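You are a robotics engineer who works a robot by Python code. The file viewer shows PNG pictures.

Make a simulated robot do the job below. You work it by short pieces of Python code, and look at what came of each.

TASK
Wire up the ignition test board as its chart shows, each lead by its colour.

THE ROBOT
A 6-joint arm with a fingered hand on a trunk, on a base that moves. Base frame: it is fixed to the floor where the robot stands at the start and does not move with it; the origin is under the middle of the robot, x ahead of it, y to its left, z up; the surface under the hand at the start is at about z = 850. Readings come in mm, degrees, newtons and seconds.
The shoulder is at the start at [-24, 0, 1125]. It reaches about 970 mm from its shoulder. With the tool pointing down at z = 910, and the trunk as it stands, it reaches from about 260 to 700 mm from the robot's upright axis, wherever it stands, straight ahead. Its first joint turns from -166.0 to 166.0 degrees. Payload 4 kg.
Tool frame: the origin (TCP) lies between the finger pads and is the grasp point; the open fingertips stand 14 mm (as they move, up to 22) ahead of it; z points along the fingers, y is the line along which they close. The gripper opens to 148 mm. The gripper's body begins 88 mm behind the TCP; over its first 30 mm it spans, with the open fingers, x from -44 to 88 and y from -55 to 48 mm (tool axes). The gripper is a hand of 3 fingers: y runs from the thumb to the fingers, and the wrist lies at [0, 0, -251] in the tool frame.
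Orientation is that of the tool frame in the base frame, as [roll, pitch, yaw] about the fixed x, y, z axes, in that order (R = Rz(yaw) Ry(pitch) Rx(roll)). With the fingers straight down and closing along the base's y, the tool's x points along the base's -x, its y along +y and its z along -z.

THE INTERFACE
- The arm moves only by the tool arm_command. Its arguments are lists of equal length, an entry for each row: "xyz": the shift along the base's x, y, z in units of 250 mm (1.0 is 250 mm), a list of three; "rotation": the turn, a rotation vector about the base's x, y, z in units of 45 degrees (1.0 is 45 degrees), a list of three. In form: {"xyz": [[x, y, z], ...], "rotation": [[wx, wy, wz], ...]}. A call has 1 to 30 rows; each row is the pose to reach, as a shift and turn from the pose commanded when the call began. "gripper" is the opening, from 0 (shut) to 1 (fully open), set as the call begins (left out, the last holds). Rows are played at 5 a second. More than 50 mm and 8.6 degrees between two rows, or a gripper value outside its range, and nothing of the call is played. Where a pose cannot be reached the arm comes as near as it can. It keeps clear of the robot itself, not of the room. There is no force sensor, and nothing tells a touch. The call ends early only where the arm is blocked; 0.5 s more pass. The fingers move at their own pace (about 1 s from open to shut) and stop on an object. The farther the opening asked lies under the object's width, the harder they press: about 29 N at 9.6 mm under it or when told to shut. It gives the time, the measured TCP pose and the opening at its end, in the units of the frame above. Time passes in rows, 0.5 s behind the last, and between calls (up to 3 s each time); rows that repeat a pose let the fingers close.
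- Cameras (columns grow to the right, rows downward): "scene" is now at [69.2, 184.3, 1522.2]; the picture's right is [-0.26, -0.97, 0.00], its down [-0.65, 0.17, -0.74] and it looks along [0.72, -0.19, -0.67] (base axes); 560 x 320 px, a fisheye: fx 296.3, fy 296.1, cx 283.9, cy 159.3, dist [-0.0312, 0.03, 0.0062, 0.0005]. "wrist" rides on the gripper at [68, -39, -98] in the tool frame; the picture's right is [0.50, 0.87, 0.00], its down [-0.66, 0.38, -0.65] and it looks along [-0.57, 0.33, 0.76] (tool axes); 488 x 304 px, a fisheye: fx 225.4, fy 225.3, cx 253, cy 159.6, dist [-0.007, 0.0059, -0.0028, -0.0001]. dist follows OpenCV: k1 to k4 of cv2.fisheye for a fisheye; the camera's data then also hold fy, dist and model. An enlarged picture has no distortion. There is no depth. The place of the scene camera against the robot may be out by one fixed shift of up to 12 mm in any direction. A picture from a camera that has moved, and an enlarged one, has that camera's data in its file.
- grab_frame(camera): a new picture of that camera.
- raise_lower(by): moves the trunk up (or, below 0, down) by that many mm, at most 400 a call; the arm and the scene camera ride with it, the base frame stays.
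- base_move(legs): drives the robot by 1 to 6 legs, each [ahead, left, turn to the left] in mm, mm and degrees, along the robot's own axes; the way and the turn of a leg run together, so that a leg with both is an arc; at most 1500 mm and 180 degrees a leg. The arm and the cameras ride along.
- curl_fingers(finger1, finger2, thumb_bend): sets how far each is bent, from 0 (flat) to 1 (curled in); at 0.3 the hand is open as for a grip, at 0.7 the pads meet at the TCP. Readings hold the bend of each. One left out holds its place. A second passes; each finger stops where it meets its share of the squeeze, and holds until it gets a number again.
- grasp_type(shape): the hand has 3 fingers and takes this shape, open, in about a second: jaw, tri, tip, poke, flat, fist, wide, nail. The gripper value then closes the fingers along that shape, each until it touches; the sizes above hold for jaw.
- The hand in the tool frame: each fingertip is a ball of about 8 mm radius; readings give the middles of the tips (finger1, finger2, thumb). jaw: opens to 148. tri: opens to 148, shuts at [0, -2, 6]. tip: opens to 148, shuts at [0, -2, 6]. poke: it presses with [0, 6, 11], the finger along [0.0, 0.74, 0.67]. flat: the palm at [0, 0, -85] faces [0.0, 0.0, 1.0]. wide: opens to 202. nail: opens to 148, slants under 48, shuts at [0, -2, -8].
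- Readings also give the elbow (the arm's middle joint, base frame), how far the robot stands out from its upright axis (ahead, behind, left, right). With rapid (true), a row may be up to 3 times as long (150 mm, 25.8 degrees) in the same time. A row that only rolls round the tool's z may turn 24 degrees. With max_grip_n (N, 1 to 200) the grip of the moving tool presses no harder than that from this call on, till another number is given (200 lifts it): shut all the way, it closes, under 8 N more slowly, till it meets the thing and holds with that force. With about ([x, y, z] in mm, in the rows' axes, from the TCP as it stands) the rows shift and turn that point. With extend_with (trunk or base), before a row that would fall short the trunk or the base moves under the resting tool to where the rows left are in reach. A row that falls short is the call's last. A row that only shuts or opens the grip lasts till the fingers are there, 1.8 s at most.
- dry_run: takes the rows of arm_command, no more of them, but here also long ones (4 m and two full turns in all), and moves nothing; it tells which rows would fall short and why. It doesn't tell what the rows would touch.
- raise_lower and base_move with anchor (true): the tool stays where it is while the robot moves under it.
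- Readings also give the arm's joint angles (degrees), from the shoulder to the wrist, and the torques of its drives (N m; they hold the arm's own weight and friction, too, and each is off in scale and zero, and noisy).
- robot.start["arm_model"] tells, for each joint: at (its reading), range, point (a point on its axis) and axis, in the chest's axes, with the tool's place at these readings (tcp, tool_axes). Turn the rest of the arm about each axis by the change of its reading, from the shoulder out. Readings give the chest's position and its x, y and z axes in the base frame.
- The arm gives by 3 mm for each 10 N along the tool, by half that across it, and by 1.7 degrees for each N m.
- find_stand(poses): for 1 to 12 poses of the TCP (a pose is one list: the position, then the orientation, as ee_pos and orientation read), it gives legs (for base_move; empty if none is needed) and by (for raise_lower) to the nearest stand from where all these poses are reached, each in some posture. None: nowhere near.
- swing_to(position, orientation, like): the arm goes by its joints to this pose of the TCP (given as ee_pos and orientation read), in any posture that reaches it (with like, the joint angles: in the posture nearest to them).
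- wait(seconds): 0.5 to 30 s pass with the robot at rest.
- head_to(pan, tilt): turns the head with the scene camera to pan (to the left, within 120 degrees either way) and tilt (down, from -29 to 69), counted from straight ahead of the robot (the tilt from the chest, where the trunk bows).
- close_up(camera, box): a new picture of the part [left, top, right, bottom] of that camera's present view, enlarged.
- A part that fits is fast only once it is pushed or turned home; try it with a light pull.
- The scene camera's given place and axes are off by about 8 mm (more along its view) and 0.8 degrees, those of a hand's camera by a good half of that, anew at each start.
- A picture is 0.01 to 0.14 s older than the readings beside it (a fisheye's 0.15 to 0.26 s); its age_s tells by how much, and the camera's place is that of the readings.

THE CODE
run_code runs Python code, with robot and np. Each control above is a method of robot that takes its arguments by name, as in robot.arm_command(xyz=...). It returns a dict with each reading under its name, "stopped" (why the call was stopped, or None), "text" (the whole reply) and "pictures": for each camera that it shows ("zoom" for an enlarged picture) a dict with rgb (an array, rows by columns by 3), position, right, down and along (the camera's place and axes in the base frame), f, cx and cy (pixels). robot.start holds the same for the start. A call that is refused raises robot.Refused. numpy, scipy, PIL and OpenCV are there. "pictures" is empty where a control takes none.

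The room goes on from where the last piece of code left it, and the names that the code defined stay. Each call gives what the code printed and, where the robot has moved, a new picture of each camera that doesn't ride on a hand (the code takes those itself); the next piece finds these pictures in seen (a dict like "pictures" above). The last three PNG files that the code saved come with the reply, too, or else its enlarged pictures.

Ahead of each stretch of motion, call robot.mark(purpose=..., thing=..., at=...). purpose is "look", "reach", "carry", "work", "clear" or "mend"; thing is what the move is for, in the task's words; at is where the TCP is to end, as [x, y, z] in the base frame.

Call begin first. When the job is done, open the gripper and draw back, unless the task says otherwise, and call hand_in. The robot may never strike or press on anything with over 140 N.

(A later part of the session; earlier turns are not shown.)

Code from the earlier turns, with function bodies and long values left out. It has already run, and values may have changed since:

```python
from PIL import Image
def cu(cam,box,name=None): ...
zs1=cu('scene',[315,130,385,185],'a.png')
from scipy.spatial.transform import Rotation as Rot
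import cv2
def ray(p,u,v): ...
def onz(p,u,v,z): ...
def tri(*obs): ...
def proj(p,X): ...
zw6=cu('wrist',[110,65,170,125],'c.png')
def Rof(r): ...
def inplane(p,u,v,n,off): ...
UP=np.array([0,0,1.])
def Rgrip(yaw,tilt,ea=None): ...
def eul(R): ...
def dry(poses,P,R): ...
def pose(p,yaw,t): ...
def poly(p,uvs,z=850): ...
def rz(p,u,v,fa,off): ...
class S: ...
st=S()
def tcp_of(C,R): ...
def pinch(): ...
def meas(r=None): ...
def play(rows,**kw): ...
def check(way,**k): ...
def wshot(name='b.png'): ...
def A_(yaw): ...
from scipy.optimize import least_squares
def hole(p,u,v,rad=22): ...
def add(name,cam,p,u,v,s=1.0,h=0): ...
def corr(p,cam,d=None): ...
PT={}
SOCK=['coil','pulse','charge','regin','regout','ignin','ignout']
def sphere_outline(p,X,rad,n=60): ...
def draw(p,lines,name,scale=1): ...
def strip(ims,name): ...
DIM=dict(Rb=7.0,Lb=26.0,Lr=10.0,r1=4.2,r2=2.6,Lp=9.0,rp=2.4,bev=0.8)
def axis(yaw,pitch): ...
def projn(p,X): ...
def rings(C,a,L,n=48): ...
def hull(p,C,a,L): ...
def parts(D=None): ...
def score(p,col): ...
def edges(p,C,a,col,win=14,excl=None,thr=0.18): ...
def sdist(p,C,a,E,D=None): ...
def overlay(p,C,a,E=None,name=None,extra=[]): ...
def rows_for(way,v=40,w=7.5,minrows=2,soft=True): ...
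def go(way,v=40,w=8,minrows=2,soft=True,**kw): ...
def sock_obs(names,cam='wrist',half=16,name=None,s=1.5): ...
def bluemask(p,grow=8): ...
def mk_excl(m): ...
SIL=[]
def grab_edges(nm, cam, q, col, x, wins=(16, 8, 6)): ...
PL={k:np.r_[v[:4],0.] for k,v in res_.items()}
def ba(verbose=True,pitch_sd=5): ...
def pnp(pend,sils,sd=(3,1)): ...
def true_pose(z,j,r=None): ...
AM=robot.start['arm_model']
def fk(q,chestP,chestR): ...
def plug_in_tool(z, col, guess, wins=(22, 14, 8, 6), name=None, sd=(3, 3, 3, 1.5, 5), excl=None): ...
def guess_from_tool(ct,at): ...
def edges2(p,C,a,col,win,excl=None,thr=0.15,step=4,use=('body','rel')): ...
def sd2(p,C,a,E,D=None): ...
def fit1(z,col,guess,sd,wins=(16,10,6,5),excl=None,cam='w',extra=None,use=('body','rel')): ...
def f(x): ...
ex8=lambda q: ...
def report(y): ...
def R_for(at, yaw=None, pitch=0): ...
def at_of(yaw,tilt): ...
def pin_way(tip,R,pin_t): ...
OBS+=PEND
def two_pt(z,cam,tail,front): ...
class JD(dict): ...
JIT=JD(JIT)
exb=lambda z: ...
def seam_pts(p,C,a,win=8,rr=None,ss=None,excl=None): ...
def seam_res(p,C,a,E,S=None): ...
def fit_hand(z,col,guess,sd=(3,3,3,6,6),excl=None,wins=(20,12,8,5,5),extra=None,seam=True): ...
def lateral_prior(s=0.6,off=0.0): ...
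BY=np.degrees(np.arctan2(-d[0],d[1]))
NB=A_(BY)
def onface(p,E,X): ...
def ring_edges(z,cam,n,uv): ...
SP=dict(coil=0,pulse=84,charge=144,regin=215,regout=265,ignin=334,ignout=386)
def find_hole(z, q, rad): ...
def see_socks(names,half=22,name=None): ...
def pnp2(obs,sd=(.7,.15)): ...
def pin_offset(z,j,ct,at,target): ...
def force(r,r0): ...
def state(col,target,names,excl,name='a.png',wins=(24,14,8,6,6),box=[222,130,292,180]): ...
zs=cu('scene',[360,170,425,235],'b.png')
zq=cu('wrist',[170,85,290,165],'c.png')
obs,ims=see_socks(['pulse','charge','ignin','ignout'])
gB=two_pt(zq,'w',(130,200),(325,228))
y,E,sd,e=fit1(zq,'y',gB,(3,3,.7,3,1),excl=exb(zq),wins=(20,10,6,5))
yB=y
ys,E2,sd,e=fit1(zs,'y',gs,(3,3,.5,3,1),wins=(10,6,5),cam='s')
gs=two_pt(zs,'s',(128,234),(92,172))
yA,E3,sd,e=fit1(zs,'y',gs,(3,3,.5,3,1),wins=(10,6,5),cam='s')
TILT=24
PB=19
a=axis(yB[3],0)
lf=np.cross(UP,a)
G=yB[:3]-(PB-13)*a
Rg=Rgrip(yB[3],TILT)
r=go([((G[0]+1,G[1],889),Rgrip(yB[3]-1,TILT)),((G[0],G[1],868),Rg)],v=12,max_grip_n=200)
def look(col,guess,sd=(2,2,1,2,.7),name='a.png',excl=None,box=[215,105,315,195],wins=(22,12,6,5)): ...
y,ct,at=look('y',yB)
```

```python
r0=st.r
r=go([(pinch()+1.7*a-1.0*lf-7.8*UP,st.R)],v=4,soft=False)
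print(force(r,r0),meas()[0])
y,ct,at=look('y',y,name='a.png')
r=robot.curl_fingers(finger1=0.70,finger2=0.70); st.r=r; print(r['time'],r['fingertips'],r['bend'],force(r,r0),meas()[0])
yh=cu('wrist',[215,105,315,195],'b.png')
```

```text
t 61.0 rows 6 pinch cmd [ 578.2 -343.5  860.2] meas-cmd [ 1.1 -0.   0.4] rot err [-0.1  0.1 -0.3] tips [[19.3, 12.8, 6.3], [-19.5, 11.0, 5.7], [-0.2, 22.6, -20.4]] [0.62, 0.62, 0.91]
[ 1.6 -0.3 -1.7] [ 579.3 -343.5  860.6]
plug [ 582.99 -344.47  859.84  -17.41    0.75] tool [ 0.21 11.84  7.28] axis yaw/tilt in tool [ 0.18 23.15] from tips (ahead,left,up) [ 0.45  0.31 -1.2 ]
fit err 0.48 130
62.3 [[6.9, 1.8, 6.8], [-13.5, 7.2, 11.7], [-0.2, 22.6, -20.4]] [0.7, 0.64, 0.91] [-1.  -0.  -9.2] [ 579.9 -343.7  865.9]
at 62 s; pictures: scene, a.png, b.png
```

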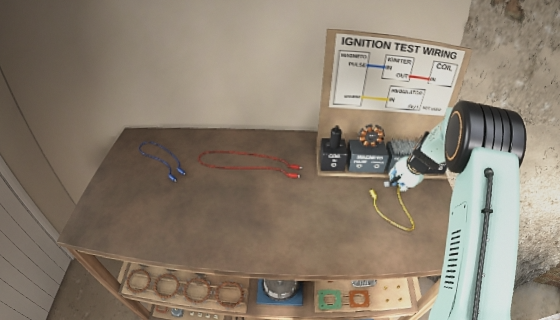

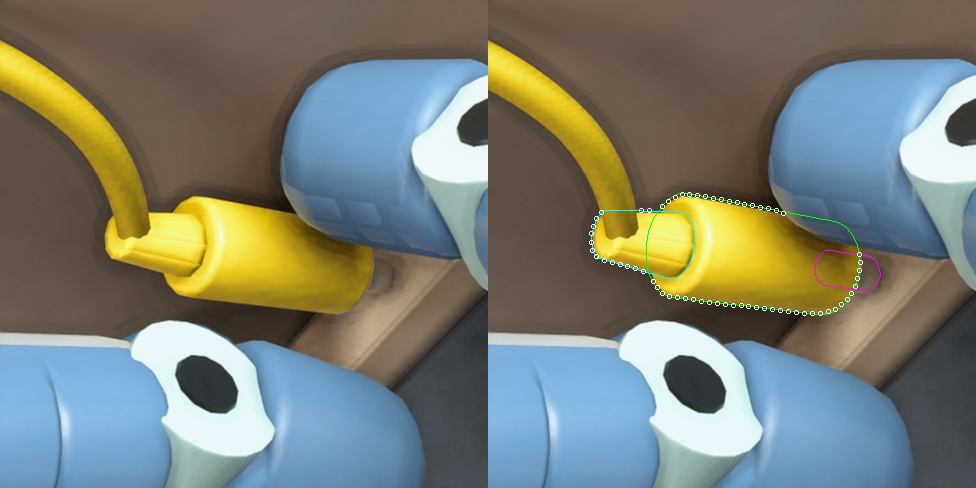

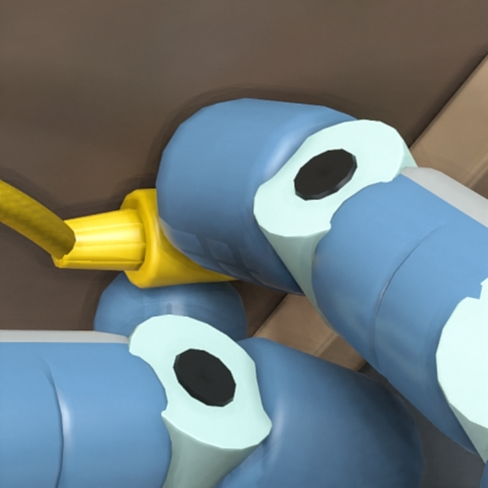

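```python
r=robot.curl_fingers(finger1=0.63,finger2=0.63); st.r=r; print(r['time'],r['fingertips'],r['bend'],force(r,r0),meas()[0])
z=cu('wrist',[205,95,315,205],'a.png')
RANGE=np.array(AM['range'])
def ik(P,R,q0,cP=None,cR=None):
    cP=np.array(st.r['chest position']) if cP is None else cP; cR=np.array(st.r['chest axes']).T if cR is None else cR
    idx=[0,1,3,4,5,6]
    def f(x):
        q=np.zeros(7); q[idx]=x; P_,ax,T=fk(q,cP,cR); U,_,Vt=np.linalg.svd(T)
        return np.r_[P_[-1]-P,Rot.from_matrix(U@Vt@R.T).as_rotvec()*200]
    s=least_squares(f,np.array(q0)[idx]); q=np.zeros(7); q[idx]=s.x
    return q,round(float(np.linalg.norm(s.fun)),1)
EB2=np.array([0,-1.,0])
def RB2(yaw,tilt,roll=0): return Rot.from_rotvec(A_(yaw)*roll,degrees=True).as_matrix()@Rgrip(yaw,tilt,EB2)
q0=[30,45,0,78,12,29,160]
for nm,p,yaw in [('pick',(577,-342,861),-17),('pick',(577,-342,861),-2),('regin',PT['regin']-20*NB,BY),('yelA',(554,-241,861),-2),('charge',PT['charge']-20*NB,BY)]:
    for roll in (0,10,-10):
        R=RB2(yaw,30,roll); print(nm,yaw,roll,*ik(np.array(p)-R@np.array([0,7.3,6]),R,q0))
```

```text
63.6 [[19.1, 8.6, 5.5], [-15.9, 7.7, 9.1], [-0.2, 22.6, -20.4]] [0.63, 0.63, 0.92] [-1.5  2.8 -8. ] [ 579.5 -345.2  865.6]
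pick -17 0 [ 32.2  46.1   0.   86.9  44.8  15.6 125.2] 0.0
pick -17 10 [ 35.8  48.1   0.   83.7  57.1  25.9 116.2] 0.0
pick -17 -10 [ 28.3  45.1   0.   89.1   1.    7.7 166.3] 0.0
pick -2 0 [ 35.   47.8   0.   83.4  52.1  25.2 103.5] 0.0
pick -2 10 [ 38.1  51.2   0.   77.   53.   37.2 106.6] 0.0
pick -2 -10 [ 31.7  45.6   0.   88.7  51.3  12.9 101.2] 0.0
regin -17.074128360321538 0 [ 31.8  44.7   0.   82.   32.3  20.3 138.7] 0.0
regin -17.074128360321538 10 [ 35.4  46.8   0.   78.8  47.6  29.4 127.2] 0.0
regin -17.074128360321538 -10 [ 28.1  43.7   0.   84.3  -0.3  14.  167.8] 0.0
yelA -2 0 [ 27.3  39.5   0.  101.2  73.7  16.   86.5] 0.0
yelA -2 10 [31.1 41.9  0.  97.  68.6 27.5 93.9] 0.0
yelA -2 -10 [ 23.2  38.3   0.  104.6 -74.9  -5.  233.4] 0.0
charge -17.074128360321538 0 [ 25.   42.6   0.   85.7  24.2  16.3 151.6] 0.0
charge -17.074128360321538 10 [ 28.8  44.    0.   83.9  47.7  24.  131.5] 0.0
charge -17.074128360321538 -10 [ 21.1  42.2   0.   86.7 -18.3  14.  190.8] 0.0
at 64 s; pictures: scene, a.png
```

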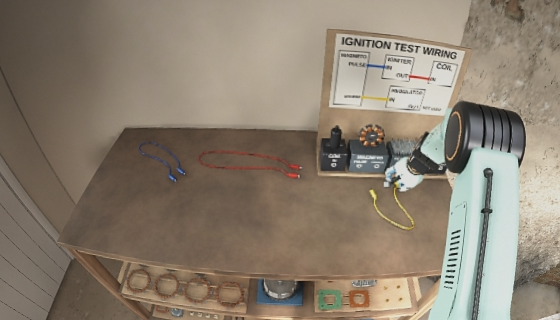

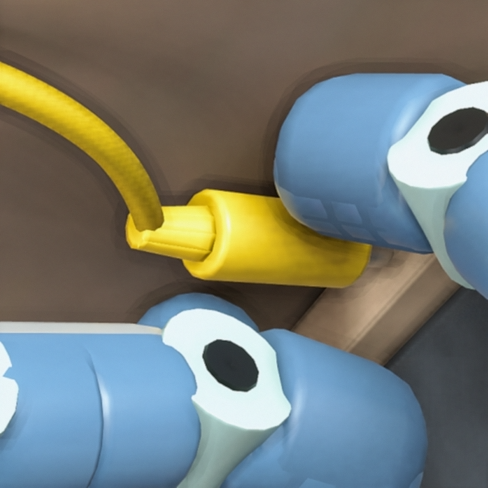

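```python
g=two_pt(z,'w',(135,230),(362,255)); y,E,sd,e=fit1(z,'y',g,(3,3,1,4,1),excl=exb(z),wins=(20,10,6,5)); print(y,e); yB=y.copy()
overlay(corr(z,'w'),y[:3],axis(*y[3:]),np.vstack(list(E.values())),name='c.png')
CT=np.array([0,7.3,6.]); TILT=26; PB=18.5
a=axis(yB[3],0); lf=np.cross(UP,a); G=yB[:3]-(PB-13)*a
Rg=RB2(yB[3],TILT); c0=pinch()
def rollz(R,d): return R@Rot.from_rotvec([0,0,d],degrees=True).as_matrix()
way=[(c0+[0,0,14],rollz(st.R,3)),(c0-25*NB+[0,0,45],rollz(st.R,50)),(G-30*NB+[0,0,52],rollz(Rg,-95)),(G-15*NB+[0,0,38],rollz(Rg,-35)),((G[0],G[1],875),Rg)]
rows=rows_for(way,v=14,w=8.2); print(len(rows)); q=st.r['joint angles']
for p_,R_ in rows[::4]+rows[-1:]:
    q,e=ik(p_,R_,q); cam=p_+R_@np.array([68,-39,-98]); print(q,e,'cam in/up',round((cam-PT['regin'])@NB),round(cam[2]-897))
check(way,v=14,w=8.2)
```

```text
[ 583.9 -345.7  862.   -14.2    0.4] 0.5162790636081525
26
[ 32.   46.4   0.   84.   26.4  21.7 -35.2] 0.0 cam in/up -123 45
[32.1 41.8  0.  87.7 25.7 22.6 -6.1] 0.0 cam in/up -102 89
[32.7 38.8  0.  90.9 28.7 22.5 22.9] 0.0 cam in/up -76 123
[33.  38.3  0.  91.3 32.7 22.2 51.2] 0.0 cam in/up -49 142
[32.8 40.3  0.  88.3 31.2 23.  85.2] 0.0 cam in/up -30 138
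[ 32.6  43.5   0.   84.5  30.4  23.4 118.5] 0.0 cam in/up -31 116
[ 32.5  46.1   0.   81.9  30.3  23.3 137. ] 0.0 cam in/up -39 92
[ 32.5  46.2   0.   81.9  30.3  23.3 137.1] 0.0 cam in/up -39 92
every row is in reach
at 64 s; pictures: scene, c.png
```

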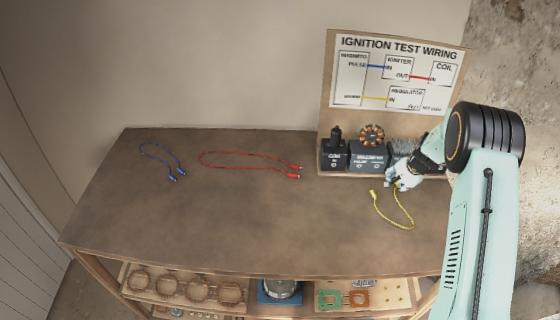

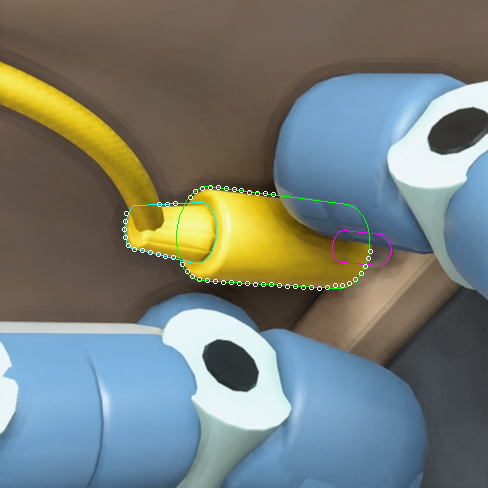

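```python
way[0]=(c0+[0,0,22],rollz(st.R,4)); way[1]=(c0-25*NB+[0,0,50],rollz(st.R,50))
r=go(way,v=14,w=8.2)
print(r['joint angles'],r['joint torques'])
w=wshot('b.png')
y,ct,at=look('y',yB,sd=(3,3,1.5,2,.7),box=[185,75,295,175],wins=(30,20,10,6,5))
```

```text
t 69.0 rows 26 pinch cmd [ 578.5 -344.3  875. ] meas-cmd [ 0.9 -0.7 -0.7] rot err [-0.1  0.1 -0. ] tips [[19.2, 9.8, 5.1], [-18.0, 9.6, 5.8], [0.0, 21.0, -21.2]] [0.63, 0.63, 0.92]
[32.6, 46.1, 0.0, 81.8, 30.3, 23.4, 137.1] [2.36, -23.35, -0.5, -6.42, 0.29, -0.36, -0.09]
plug [ 584.38 -337.9   857.95  -14.19    0.68] tool [-8.16 11.74 22.02] axis yaw/tilt in tool [ -0.01 154.78] from tips (ahead,left,up) [  5.22   8.73 -15.87]
fit err 0.3 113
at 69 s; pictures: scene, b.png, a.png
```

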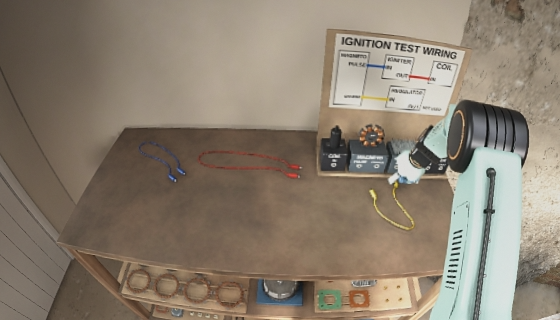

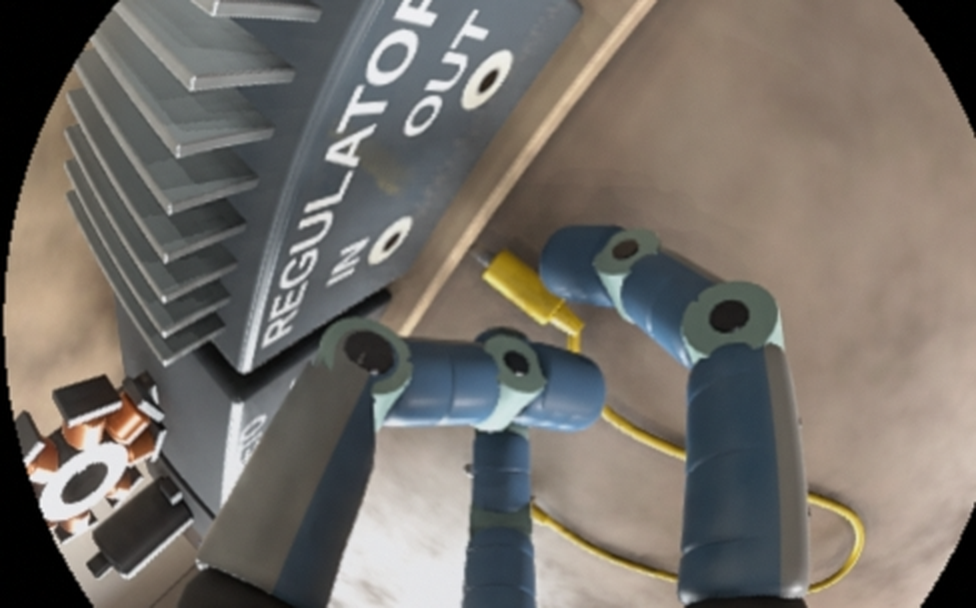

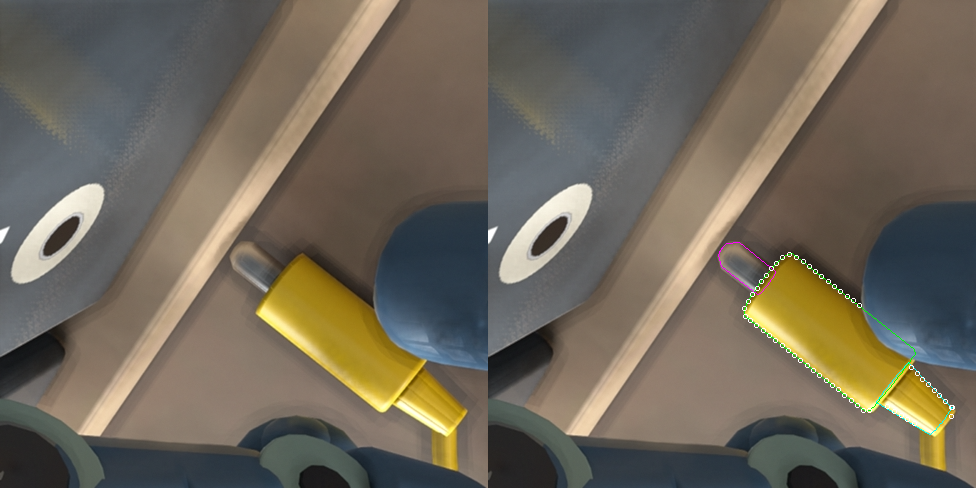

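```python
zB2=cu('wrist',[222,105,305,180]); yy,E,sd,e=fit1(zB2,'y',y,(3,3,1.5,2,.7),excl=exb(zB2),wins=(10,6,5))
zs=cu('scene',[372,165,416,205]); ys,Es,sd,e=fit1(zs,'y',[586,-344,860.5,-14,0],(3,3,.5,3,1),wins=(10,6,5),cam='s'); print(yy,ys)
obs,ims=see_socks(['regin','regout','ignin','charge']); j=pnp2(obs,sd=(3,.3))
strip(ims+[overlay(corr(zs,'s'),ys[:3],axis(*ys[3:]),Es['body']).resize((400,400))],'a.png')
for n,z_,h,E_ in obs: OBS.append((n,'w',z_,h[0],h[1],1.5))
PL['yelB3']=np.r_[585,-342,860.5,-14,0.]
y_,E1,_,_=fit1(z,'y',yB,(3,3,1,4,1),excl=exb(z),wins=(8,6,5))
for cam,zz,EE in (('w',zB2,E),('s',zs,Es),('w',z,E1)):
    EE=EE['body'][::2]; SIL.append(('yelB3',cam,zz,EE,np.sqrt(12/len(EE))))
JIT[tuple(z['position'])]=(1.0,.25)
ba(pitch_sd=3)
```

```text
[ 584.9 -337.2  856.5  -14.8    1.6] [ 585.2 -340.   860.5  -13.7   -0.1]
hole moved 295 296 297.5539607484319 291.9567277308763
seen [('regout', 11)]
pose error [-2.07 -0.82 -0.6   0.02 -0.03 -0.02] rms 0.01
w [ 2.12 -2.36  2.39  0.32 -0.72 -0.19] [0.47 1.46 1.39 0.11 0.18 0.18]
s [  4.71   2.56 -12.11   0.3    0.06  -0.56] [2.45 3.55 1.68 0.21 0.15 0.19] dims [ 6.34 25.68]
blueA_tail [825.32 354.36 856.97] [3.24 1.31 2.06]
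blueA_tip [791.15 326.88 857.02] [3.   1.21 2.06]
blueB_tail [800.43 385.89 856.98] [3.27 1.29 2.06]
blueB_tip [766.59 358.19 857.03] [3.04 1.22 2.06]
charge [ 637.52 -285.69  892.47] [0.78 0.53 2.04]
coil [ 679.57 -148.04  892.46] [0.81 0.71 2.05]
ignin [ 581.81 -467.67  892.46] [1.32 0.78 2.05]
ignout [ 566.58 -517.29  892.46] [1.5  0.95 2.05]
pulse [ 654.98 -228.29  892.47] [0.71 0.6  2.05]
redA_tail [746.09 -17.42 856.99] [1.58 1.01 2.06]
redA_tip [728.68 -58.   857.03] [1.42 0.97 2.06]
redB_tail [709.07  -1.2  856.98] [1.52 0.9  2.06]
redB_tip [691.51 -41.36 857.04] [1.35 0.86 2.06]
regin [ 616.73 -353.66  892.47] [0.94 0.56 2.04]
regout [ 602.15 -401.58  892.44] [1.09 0.58 2.05]
yelA [ 523.19 -266.1   857.41  -68.65   -5.93]
yelA2 [ 522.9  -265.92  857.61  -68.97   -2.17]
yelB [ 486.19 -280.52  856.38  -67.55    0.11]
yelB2 [ 499.69 -291.67  856.97  -58.43    1.39]
yelB3 [ 586.38 -339.99  856.73  -13.32    0.1 ]
rms 0.3327782196533606 []
sil [0.4  0.46 0.72 0.67 0.68 0.49 0.57 0.86 0.72 0.76 0.79 0.79 0.28 0.97
 0.47 0.71 0.76 0.63 0.82]
s [  69.2  184.3 1522.2] [ 0.    0.05 -0.03 -0.02  0.01  0.01]
s [  69.2  184.4 1522.2] [ 0.02 -0.01  0.01  0.    0.   -0.  ]
s [  69.3  184.2 1522.2] [-0.02 -0.04  0.01  0.01 -0.01 -0.  ]
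w [ 348.3   31.  1443.5] [ 0.01 -0.08 -0.07  0.07  0.01 -0.03]
w [ 383.1 -258.7 1097.5] [ 2.17  0.91  0.8  -0.07  0.04  0.01]
w [ 513.3 -170.7 1031. ] [ 0.35 -0.57 -0.15  0.11  0.02  0.02]
w [ 515.7 -248.5  984. ] [-0.42  0.21  0.69 -0.1  -0.11  0.08]
w [ 516.4 -176.9  954.7] [-0.09 -0.37  0.22  0.02 -0.03 -0.08]
w [ 517.7 -177.2  941.3] [-0.35  0.25 -0.05 -0.03 -0.05  0.  ]
w [ 518.4 -253.7  938.2] [ 1.62 -3.88 -1.63  0.33  0.3  -0.01]
w [ 518.4 -174.6  939.3] [ 0.13  0.74  0.15 -0.09  0.01  0.01]
w [ 559.4 -408.2  988.1] [-0.21  0.11 -0.48  0.01  0.01 -0.02]
at 69 s; pictures: a.png
```

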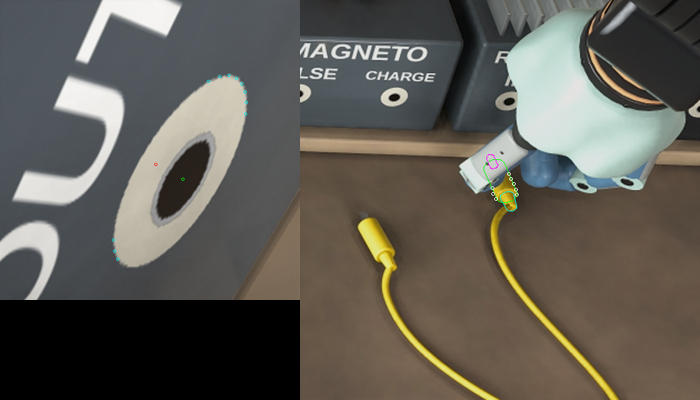

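```python
SIL=SIL[:-1]
zi=cu('wrist',[175,100,217,142]); g=zi['rgb'].mean(2); 
q=proj(corr(zi,'w'),PT['regin']); m=cv2.GaussianBlur(g,(0,0),3); yy_,xx_=np.unravel_index(np.argmin(m[190:300,190:300]),(110,110)); h=hole(zi,xx_+190,yy_+190,45); h=hole(zi,*h,45); print(q,h)
OBS.append(('regin','w',zi,h[0],h[1],1.5))
draw(zi,[(q,'red'),(np.array(h),'lime')],'a.png')
ba(pitch_sd=3)
```

```text
hole moved 229 269 245.87767349791784 256.1552587561415
hole moved 246 256 250.69013097342676 251.14860881978043
[248.1 257.7] (np.float64(250.69013097342676), np.float64(251.14860881978043))
w [ 2.03 -0.99  1.23  0.3  -0.75 -0.14] [0.46 1.41 1.36 0.11 0.18 0.18]
s [  5.04   1.67 -13.29   0.31   0.03  -0.49] [2.46 3.52 1.66 0.21 0.15 0.19] dims [ 6.34 25.71]
blueA_tail [825.96 354.48 858.55] [3.23 1.29 2.  ]
blueA_tip [791.71 327.01 858.6 ] [2.99 1.2  2.  ]
blueB_tail [801.11 386.08 858.56] [3.26 1.27 2.  ]
blueB_tip [767.19 358.37 858.61] [3.03 1.2  2.  ]
charge [ 636.95 -285.35  894.22] [0.74 0.52 1.97]
coil [ 679.2  -147.85  894.21] [0.78 0.71 1.97]
ignin [ 580.98 -466.92  894.21] [1.28 0.77 1.97]
ignout [ 565.68 -516.39  894.21] [1.46 0.93 1.97]
pulse [ 654.48 -227.98  894.22] [0.68 0.6  1.97]
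redA_tail [746.02 -17.36 858.57] [1.58 1.   2.  ]
redA_tip [728.54 -57.92 858.61] [1.41 0.96 2.  ]
redB_tail [709.04  -1.11 858.57] [1.52 0.89 2.  ]
redB_tip [691.4  -41.25 858.62] [1.35 0.86 2.  ]
regin [ 616.12 -353.26  894.2 ] [0.9  0.54 1.97]
regout [ 601.32 -400.89  894.22] [1.05 0.58 1.97]
yelA [ 522.72 -265.63  859.07  -68.72   -5.96]
yelA2 [ 522.41 -265.55  859.18  -69.     -2.21]
yelB [ 485.72 -280.01  858.02  -67.62    0.1 ]
yelB2 [ 499.18 -291.3   858.54  -58.46    1.32]
yelB3 [ 585.64 -339.09  858.19  -13.26    0.13]
rms 0.3568427000609206 []
sil [0.41 0.47 0.71 0.66 0.67 0.52 0.59 0.89 0.72 0.75 0.79 0.78 0.29 0.96
 0.47 0.7  0.68 0.61]
s [  69.2  184.3 1522.2] [ 0.01  0.03 -0.03 -0.01  0.01  0.  ]
s [  69.2  184.4 1522.2] [ 0.03 -0.02  0.    0.01  0.01 -0.  ]
s [  69.3  184.2 1522.2] [-0.04 -0.02  0.02  0.01 -0.02 -0.  ]
w [ 348.3   31.  1443.5] [ 0.06 -0.12 -0.09  0.09  0.04  0.01]
w [ 383.1 -258.7 1097.5] [ 2.39  0.66  0.7  -0.07  0.08  0.01]
w [ 513.3 -170.7 1031. ] [ 0.41 -0.63 -0.13  0.14  0.    0.03]
w [ 515.7 -248.5  984. ] [-0.23 -0.04  0.45 -0.06 -0.08  0.08]
w [ 516.4 -176.9  954.7] [-0.06 -0.46  0.17  0.03 -0.05 -0.07]
w [ 517.7 -177.2  941.3] [-0.33  0.15 -0.09 -0.02 -0.04  0.  ]
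w [ 518.4 -174.6  939.3] [ 0.15  0.64  0.1  -0.08  0.02  0.01]
w [ 559.4 -408.2  988.1] [-0.23  0.29 -0.51 -0.03  0.03 -0.07]
at 69 s; pictures: a.png
```

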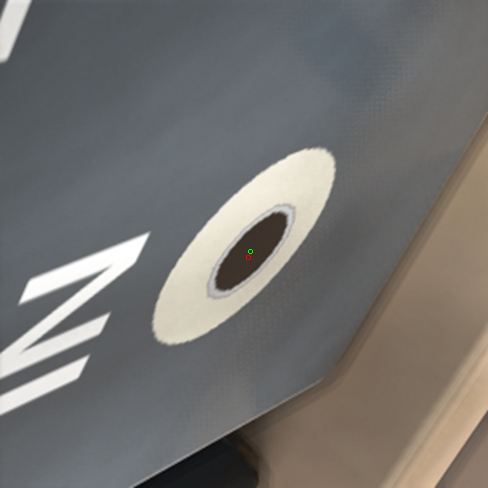

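```python
so=np.array([PT[n] for n in SOCK]); d=so[0]-so[-1]; BY=np.degrees(np.arctan2(-d[0],d[1])); NB=A_(BY); LB=np.cross(UP,NB)
O_=np.mean([PT[n]+SP[n]*LB for n in SOCK],0)
for n in SOCK: PT[n]=O_-SP[n]*LB
ZP=858.3; DIM.update(Rb=6.34,Lb=25.8)
def report(y):
    R=Rof(st.r);P=np.array(st.r['ee_pos']); ct=R.T@(y[:3]-P); at=R.T@axis(*y[3:]); mid=np.array(st.r['fingertips'])[:2].mean(0); d=R@(ct-mid); a=axis(*y[3:]); l=np.cross(UP,a); l/=np.linalg.norm(l)
    st.rel=np.array([d@a,d@l,d@np.cross(a,l)])
    with np.printoptions(precision=2): print('plug',y,'tool',ct,'axis yaw/tilt in tool',np.degrees([np.arcsin(at[0]),np.arctan2(at[2],abs(at[1]))]),'from tips (ahead,left,up)',st.rel)
    return ct,at
yB=PL['yelB3'].copy(); a=axis(yB[3],0); lf=np.cross(UP,a); G=yB[:3]-(PB-13)*a; Rg=RB2(yB[3],TILT)
r=robot.curl_fingers(finger1=0.645,finger2=0.645); st.r=r; print(r['fingertips'],r['bend'])
off=meas()[0]-pinch()
r=go([((G[0]-off[0]*.5,G[1]-off[1]*.5,873),Rg)],v=5,soft=False)
BOX=[195,90,300,185]
y,ct,at=look('y',yB,sd=(2,2,.5,2,.5),box=BOX)
```

```text
[[17.3, 10.1, 6.7], [-17.6, 10.0, 6.6], [0.7, 22.0, -20.6]] [0.64, 0.64, 0.91]
t 70.8 rows 3 pinch cmd [ 579.9 -337.5  873. ] meas-cmd [ 0.1 -0.7  0.8] rot err [ 0.1 -0.  -0.3] tips [[17.3, 10.1, 6.7], [-17.6, 10.0, 6.6], [0.7, 22.0, -20.6]] [0.64, 0.64, 0.91]
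plug [ 585.72 -338.5   857.68  -12.23    0.08] tool [-0.99  9.29 22.98] axis yaw/tilt in tool [-1.37 25.92] from tips (ahead,left,up) [  7.84   0.68 -14.35]
fit err 0.51 106
at 71 s; pictures: scene, a.png
```

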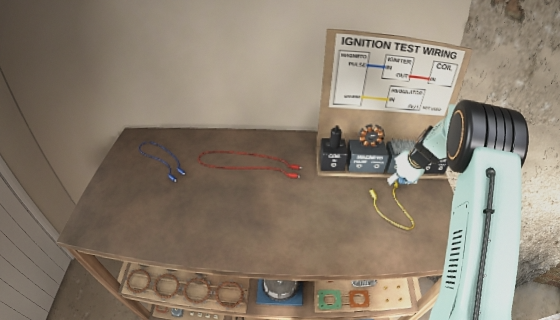

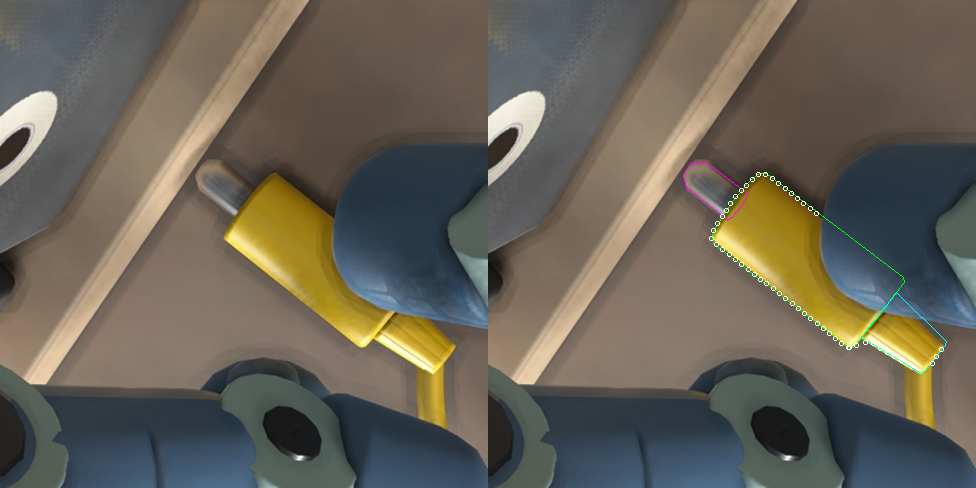

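```python
r0=st.r
r=go([(pinch()+0.7*lf-13.6*UP,st.R)],v=5,soft=False)
print(force(r,r0),meas()[0])
y,ct,at=look('y',y,sd=(2,2,.5,2,.5),box=BOX)
r=robot.curl_fingers(finger1=0.71,finger2=0.71); st.r=r; print(r['time'],r['fingertips'],r['bend'],force(r,r0),meas()[0])
yh=cu('wrist',BOX,'b.png')
```

```text
t 72.4 rows 6 pinch cmd [ 580.  -336.8  859.4] meas-cmd [-0.7 -0.1  0.9] rot err [0.  0.  0.2] tips [[16.4, 9.7, 5.9], [-15.9, 9.3, 6.0], [0.2, 21.0, -21.2]] [0.64, 0.64, 0.92]
[ 1.6  0.  -3. ] [ 579.4 -336.9  860.3]
plug [ 585.08 -339.88  857.59  -13.74    0.13] tool [ 1.6   2.89 11.17] axis yaw/tilt in tool [ 0.64 25.87] from tips (ahead,left,up) [ 8.25 -1.26 -1.81]
fit err 0.13 132
73.7 [[4.3, 2.2, 5.3], [-16.0, 4.9, 8.0], [0.1, 22.0, -21.1]] [0.71, 0.65, 0.9] [ 3.6  2.5 -4.9] [ 578.6 -337.9  860.2]
at 74 s; pictures: scene, a.png, b.png
```

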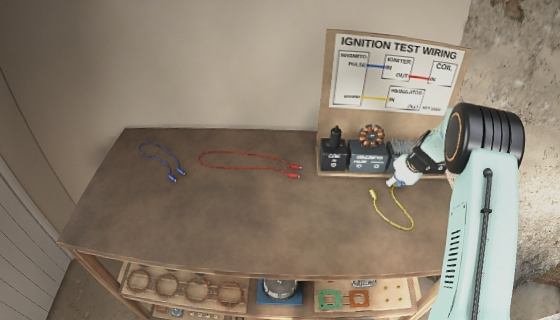

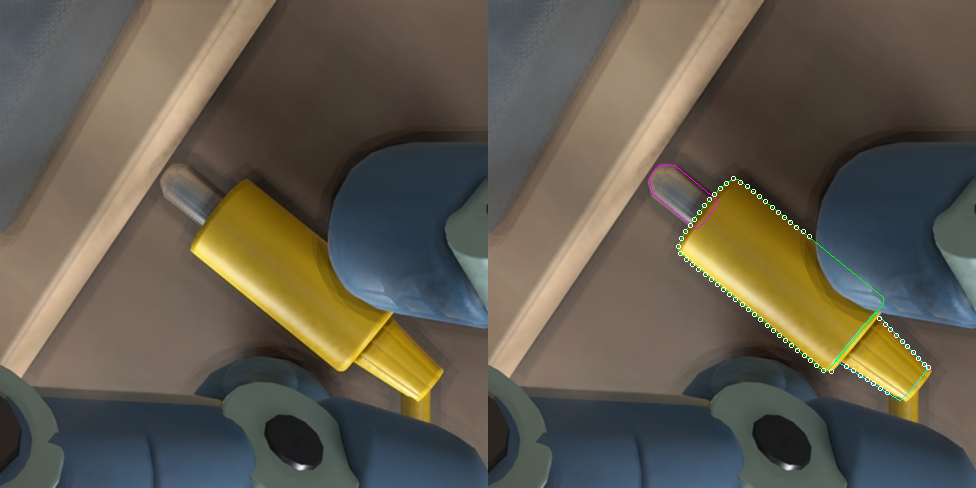

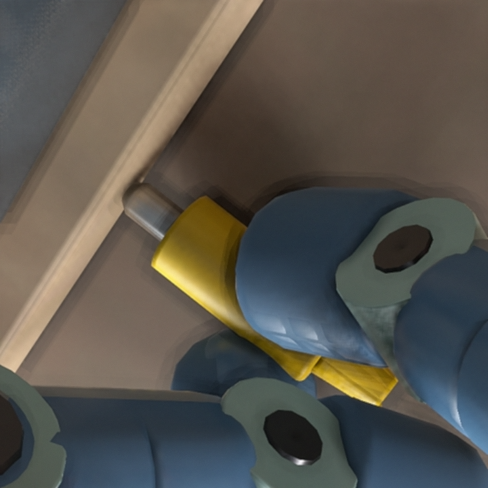

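```python
robot.mark(purpose='carry',thing='yellow lead plug to regulator IN',at=list(map(float,PT['regin']-25*NB)))
c0=pinch()
r=go([(c0-4*NB+7*UP,st.R),(c0-8*NB+18*UP,st.R)],v=6)
print(force(r,r0),meas()[0])
yh=cu('wrist',BOX,'b.png'); zs=cu('scene',[372,160,416,200],'c.png')
```

```text
t 75.2 rows 7 pinch cmd [ 572.4 -334.4  877.4] meas-cmd [ 0.9 -2.3 -1.8] rot err [0.  0.  0.2] tips [[6.4, 4.3, 5.1], [-8.2, 4.6, 6.6], [0.1, 21.1, -20.3]] [0.7, 0.69, 0.92]
[ 0.4 -0.1 -1.3] [ 573.3 -336.7  875.6]
at 75 s; pictures: scene, b.png, c.png
```

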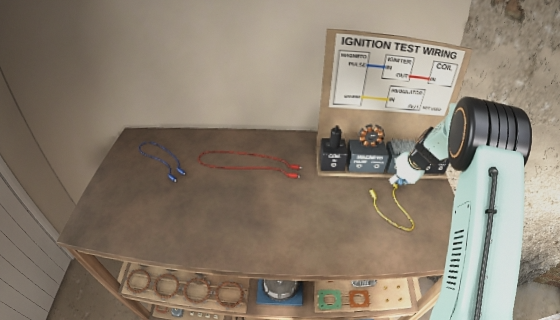

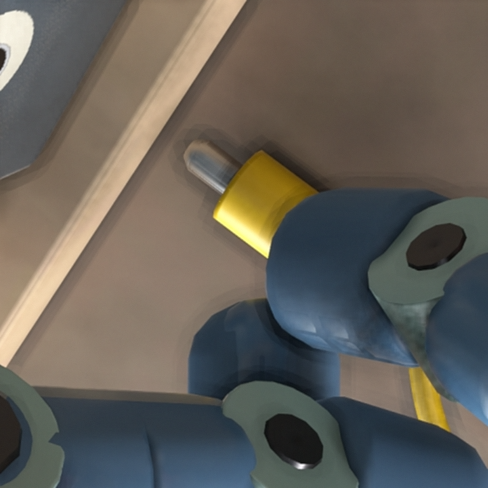

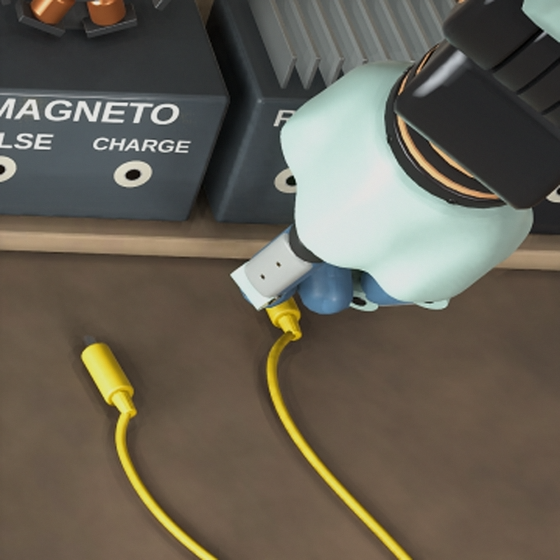

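```python
robot.mark(purpose='mend',thing='yellow lead plug',at=[572,-334,860])
r=robot.curl_fingers(finger1=0.63,finger2=0.63); st.r=r; print(r['time'],r['fingertips'],r['bend'])
z=cu('wrist',BOX)
g=two_pt(z,'w',(410,350),(238,185)); y,ct,at=look('y',g,sd=(3,3,.5,5,.5),box=BOX,wins=(30,20,10,6,5))
print('pin tip to plate edge',-12-(y[:3]+22*axis(*y[3:])-PT['regin'])@NB)
```

```text
76.4 [[17.8, 10.3, 5.8], [-17.9, 11.2, 6.5], [0.2, 22.0, -23.1]] [0.63, 0.63, 0.91]
plug [ 581.66 -338.14  858.98   -9.92   -0.04] tool [-0.41  6.89 24.59] axis yaw/tilt in tool [-3.18 26.04] from tips (ahead,left,up) [ 11.57  -0.28 -14.87]
fit err 0.41 107
pin tip to plate edge 3.4226037217356122
at 76 s; pictures: scene, a.png
```

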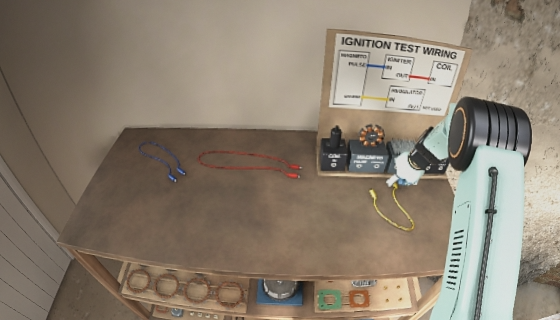

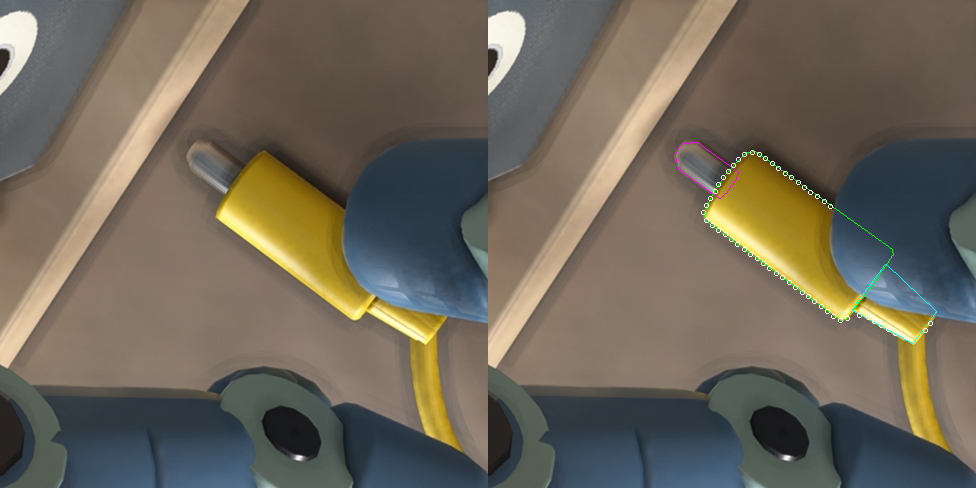

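```python
def scene_plug(col,guess,name=None,wins=(12,8,5)):
    sc=robot.grab_frame(camera='scene')['pictures']['scene']; u,v=proj(corr(sc,'s'),guess[:3])
    z=cu('scene',[int(u-20),int(v-20),int(u+20),int(v+20)])
    y,E,sd,e=fit1(z,col,guess,(4,4,.2,8,1),wins=wins,cam='s'); print('scene fit',y,round(e,2))
    if name: overlay(corr(z,'s'),y[:3],axis(*y[3:]),E['body'],name)
    return y
yA=scene_plug('y',np.array([561,-241,ZP,-2.4,0]),'b.png')
a=axis(yA[3],0); lf=np.cross(UP,a); G=yA[:3]-(PB-13)*a; Rg=RB2(yA[3],TILT)
robot.mark(purpose='reach',thing='second yellow lead plug',at=list(map(float,G)))
c0=pinch(); way=[(c0+[-8,25,14],RB2(-11,TILT)),(G+[0,-15,32],RB2(yA[3]-1,TILT)),((G[0],G[1],871),Rg)]; check(way)
r=go(way,v=20); print(r['joint angles'])
y,ct,at=look('y',yA,sd=(3,3,.5,3,.7),box=BOX,wins=(30,20,10,6,5))
```

```text
scene fit [ 560.1 -240.3  858.3   -1.9    0.3] 0.53
every row is in reach
t 78.7 rows 9 pinch cmd [ 554.6 -240.1  871. ] meas-cmd [ 1.  -1.4  0.1] rot err [ 0.2 -0.   0. ] tips [[17.8, 10.3, 5.8], [-17.9, 11.2, 6.5], [-0.5, 21.7, -21.9]] [0.63, 0.63, 0.91]
[26.7, 38.8, 0.0, 98.0, 49.1, 18.2, 111.6]
plug [ 560.11 -240.48  858.27   -6.32   -0.38] tool [-1.17  8.89 19.51] axis yaw/tilt in tool [ 4.42 26.36] from tips (ahead,left,up) [  7.49   1.73 -11.14]
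fit err 0.64 116
at 79 s; pictures: scene, b.png, a.png
```

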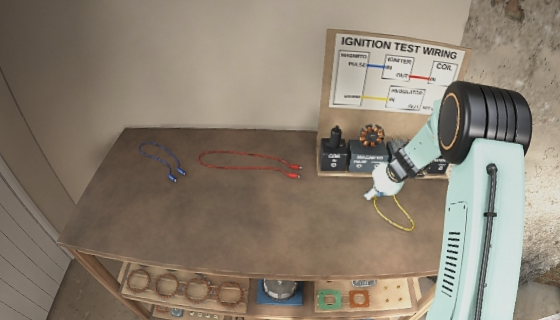

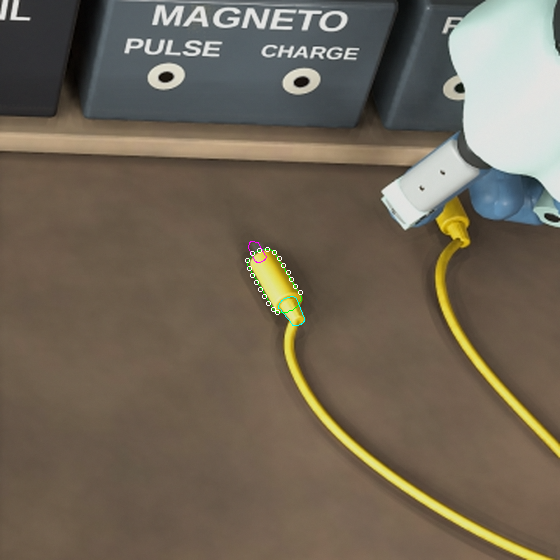

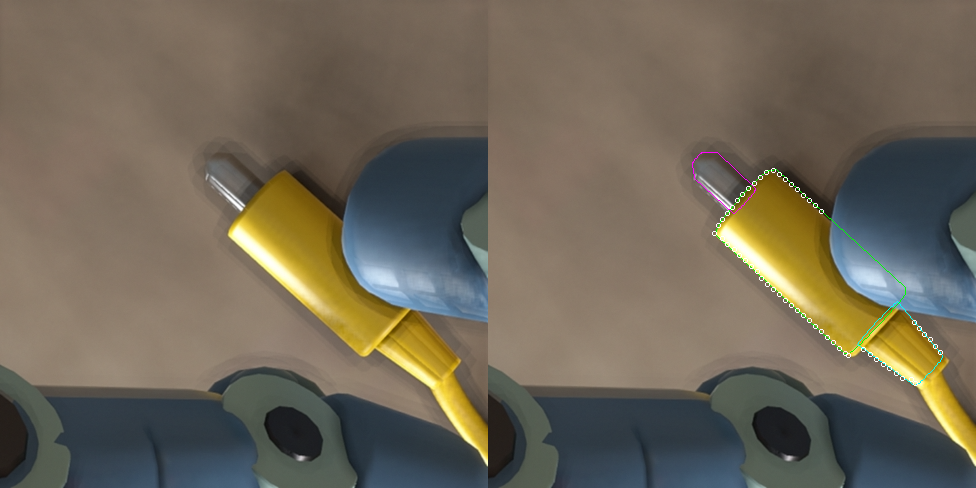

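```python
y,ct,at=look('y',y,sd=(3,3,.8,5,5),box=BOX,wins=(12,8,6,5,5))
```

```text
plug [ 560.09 -240.28  857.89   -5.34   -1.98] tool [-1.36  9.08 19.84] axis yaw/tilt in tool [ 3.44 27.97] from tips (ahead,left,up) [  7.81   1.8  -11.31]
fit err 0.49 116
at 79 s; pictures: a.png
```

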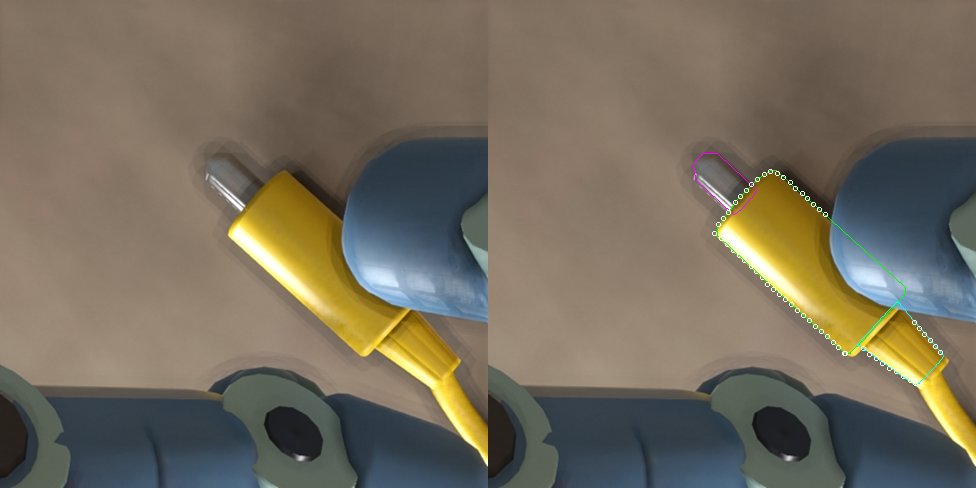

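```python
r0=st.r; a=axis(y[3],0); lf=np.cross(UP,a)
r=go([(pinch()+2.0*lf-8.0*UP,RB2(-4.8,TILT))],v=4,soft=False)
print(force(r,r0),meas()[0])
y,ct,at=look('y',y,sd=(2,2,.5,2,1),box=BOX)
r=robot.curl_fingers(finger1=0.668,finger2=0.668); st.r=r; print(r['time'],r['fingertips'],r['bend'],force(r,r0),meas()[0])
y,ct,at=look('y',y,sd=(2,2,.5,2,1),box=BOX,name='b.png')
```

```text
t 80.1 rows 6 pinch cmd [ 554.8 -238.1  863. ] meas-cmd [-0.1 -1.7 -1.3] rot err [ 0.1 -0.1  0.2] tips [[17.8, 10.3, 5.8], [-17.9, 11.2, 6.5], [-0.5, 21.7, -21.9]] [0.63, 0.63, 0.91]
[-1.3  0.1  1.6] [ 554.7 -239.9  861.7]
plug [ 559.58 -240.44  859.15   -4.81   -3.32] tool [ 0.18  4.01 10.45] axis yaw/tilt in tool [ 0.22 29.42] from tips (ahead,left,up) [ 7.99 -0.19 -0.44]
fit err 0.42 134
81.1 [[12.8, 7.9, 5.9], [-13.0, 8.8, 6.3], [-0.5, 21.7, -21.9]] [0.66, 0.66, 0.92] [-1.2 -0.5  0.3] [ 554.7 -239.9  861.9]
plug [ 559.95 -238.72  860.09   -1.69   -2.69] tool [-1.56  3.48  9.89] axis yaw/tilt in tool [-2.9  28.79] from tips (ahead,left,up) [ 6.16  1.16 -0.97]
fit err 0.6 122
at 81 s; pictures: scene, a.png, b.png
```

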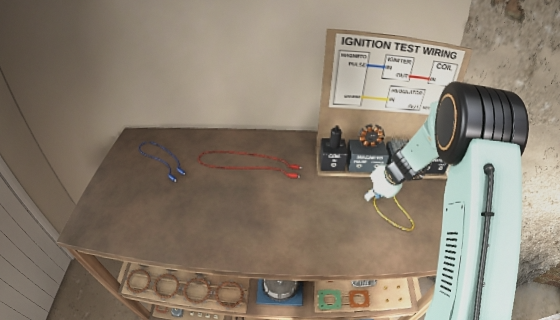

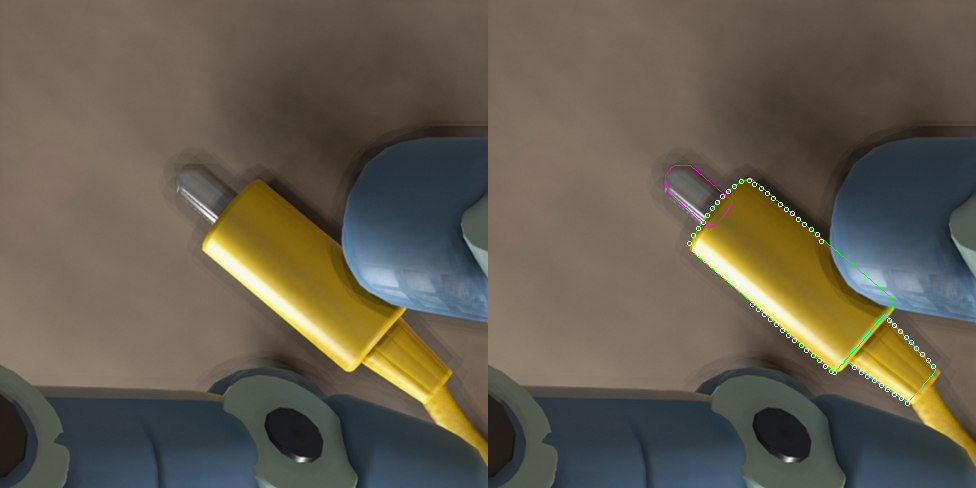

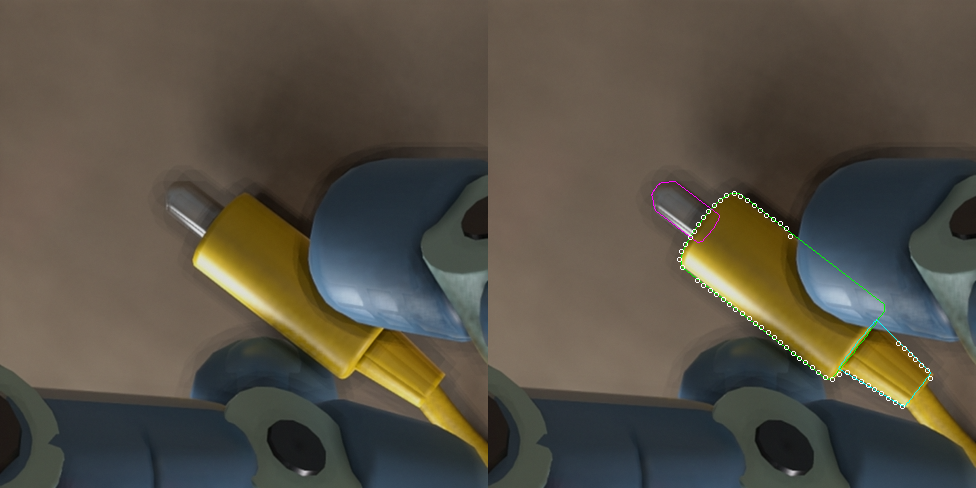

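```python
r=go([(pinch()-4.0*UP,st.R)],v=3,soft=False)
print(force(r,r0),meas()[0])
z1=cu('wrist',BOX)
r=robot.curl_fingers(finger1=0.70,finger2=0.70); st.r=r; print(r['time'],r['fingertips'],r['bend'],force(r,r0),meas()[0])
z2=cu('wrist',BOX)
strip([Image.fromarray(z1['rgb']),Image.fromarray(z2['rgb'])],'b.png')
y,ct,at=look('y',y,sd=(2,2,.5,2,1),box=BOX)
```

```text
t 81.9 rows 3 pinch cmd [ 554.8 -238.1  859. ] meas-cmd [ 1.5 -0.2  0. ] rot err [ 0.1 -0.1  0.2] tips [[13.1, 6.8, 6.2], [-12.8, 6.3, 5.7], [-0.5, 21.7, -21.9]] [0.66, 0.66, 0.92]
[-1.2  0.1 -1.3] [ 556.3 -238.4  859. ]
83.2 [[9.9, 3.6, 8.5], [-10.5, 3.3, 8.9], [-0.5, 21.7, -21.9]] [0.67, 0.67, 0.93] [ 1.   0.8 -4.5] [ 554.4 -238.6  860.8]
plug [ 563.64 -237.61  856.93    0.82   -2.59] tool [-1.69  0.8  13.5 ] axis yaw/tilt in tool [-5.41 28.71] from tips (ahead,left,up) [ 4.74  0.96 -2.93]
fit err 0.77 63
at 83 s; pictures: scene, b.png, a.png
```

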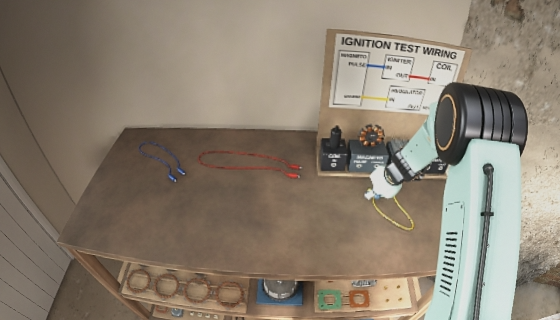

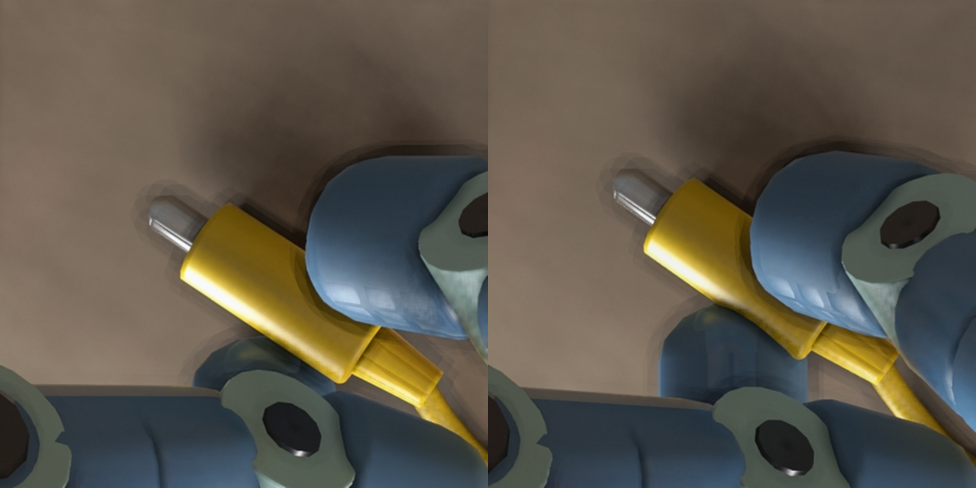

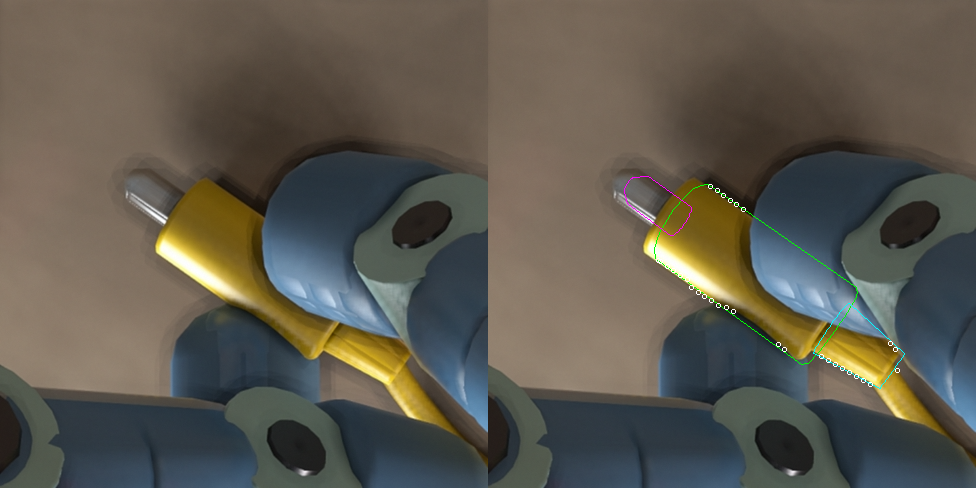

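```python
robot.mark(purpose='carry',thing='yellow lead plug to magneto CHARGE',at=list(map(float,PT['charge']-25*NB)))
r=go([(pinch()+16*UP,st.R)],v=5)
print(force(r,r0),meas()[0])
z3=cu('wrist',BOX)
strip([Image.fromarray(z2['rgb']),Image.fromarray(z3['rgb'])],'b.png')
```

```text
t 84.6 rows 7 pinch cmd [ 554.8 -238.1  875. ] meas-cmd [ 0.9 -0.4 -1.4] rot err [ 0.1 -0.1  0.2] tips [[10.1, 4.4, 8.6], [-10.5, 3.3, 8.9], [-0.5, 21.7, -21.9]] [0.67, 0.67, 0.93]
[-0.6 -0.2  0.4] [ 555.7 -238.6  873.6]
at 85 s; pictures: scene, b.png
```

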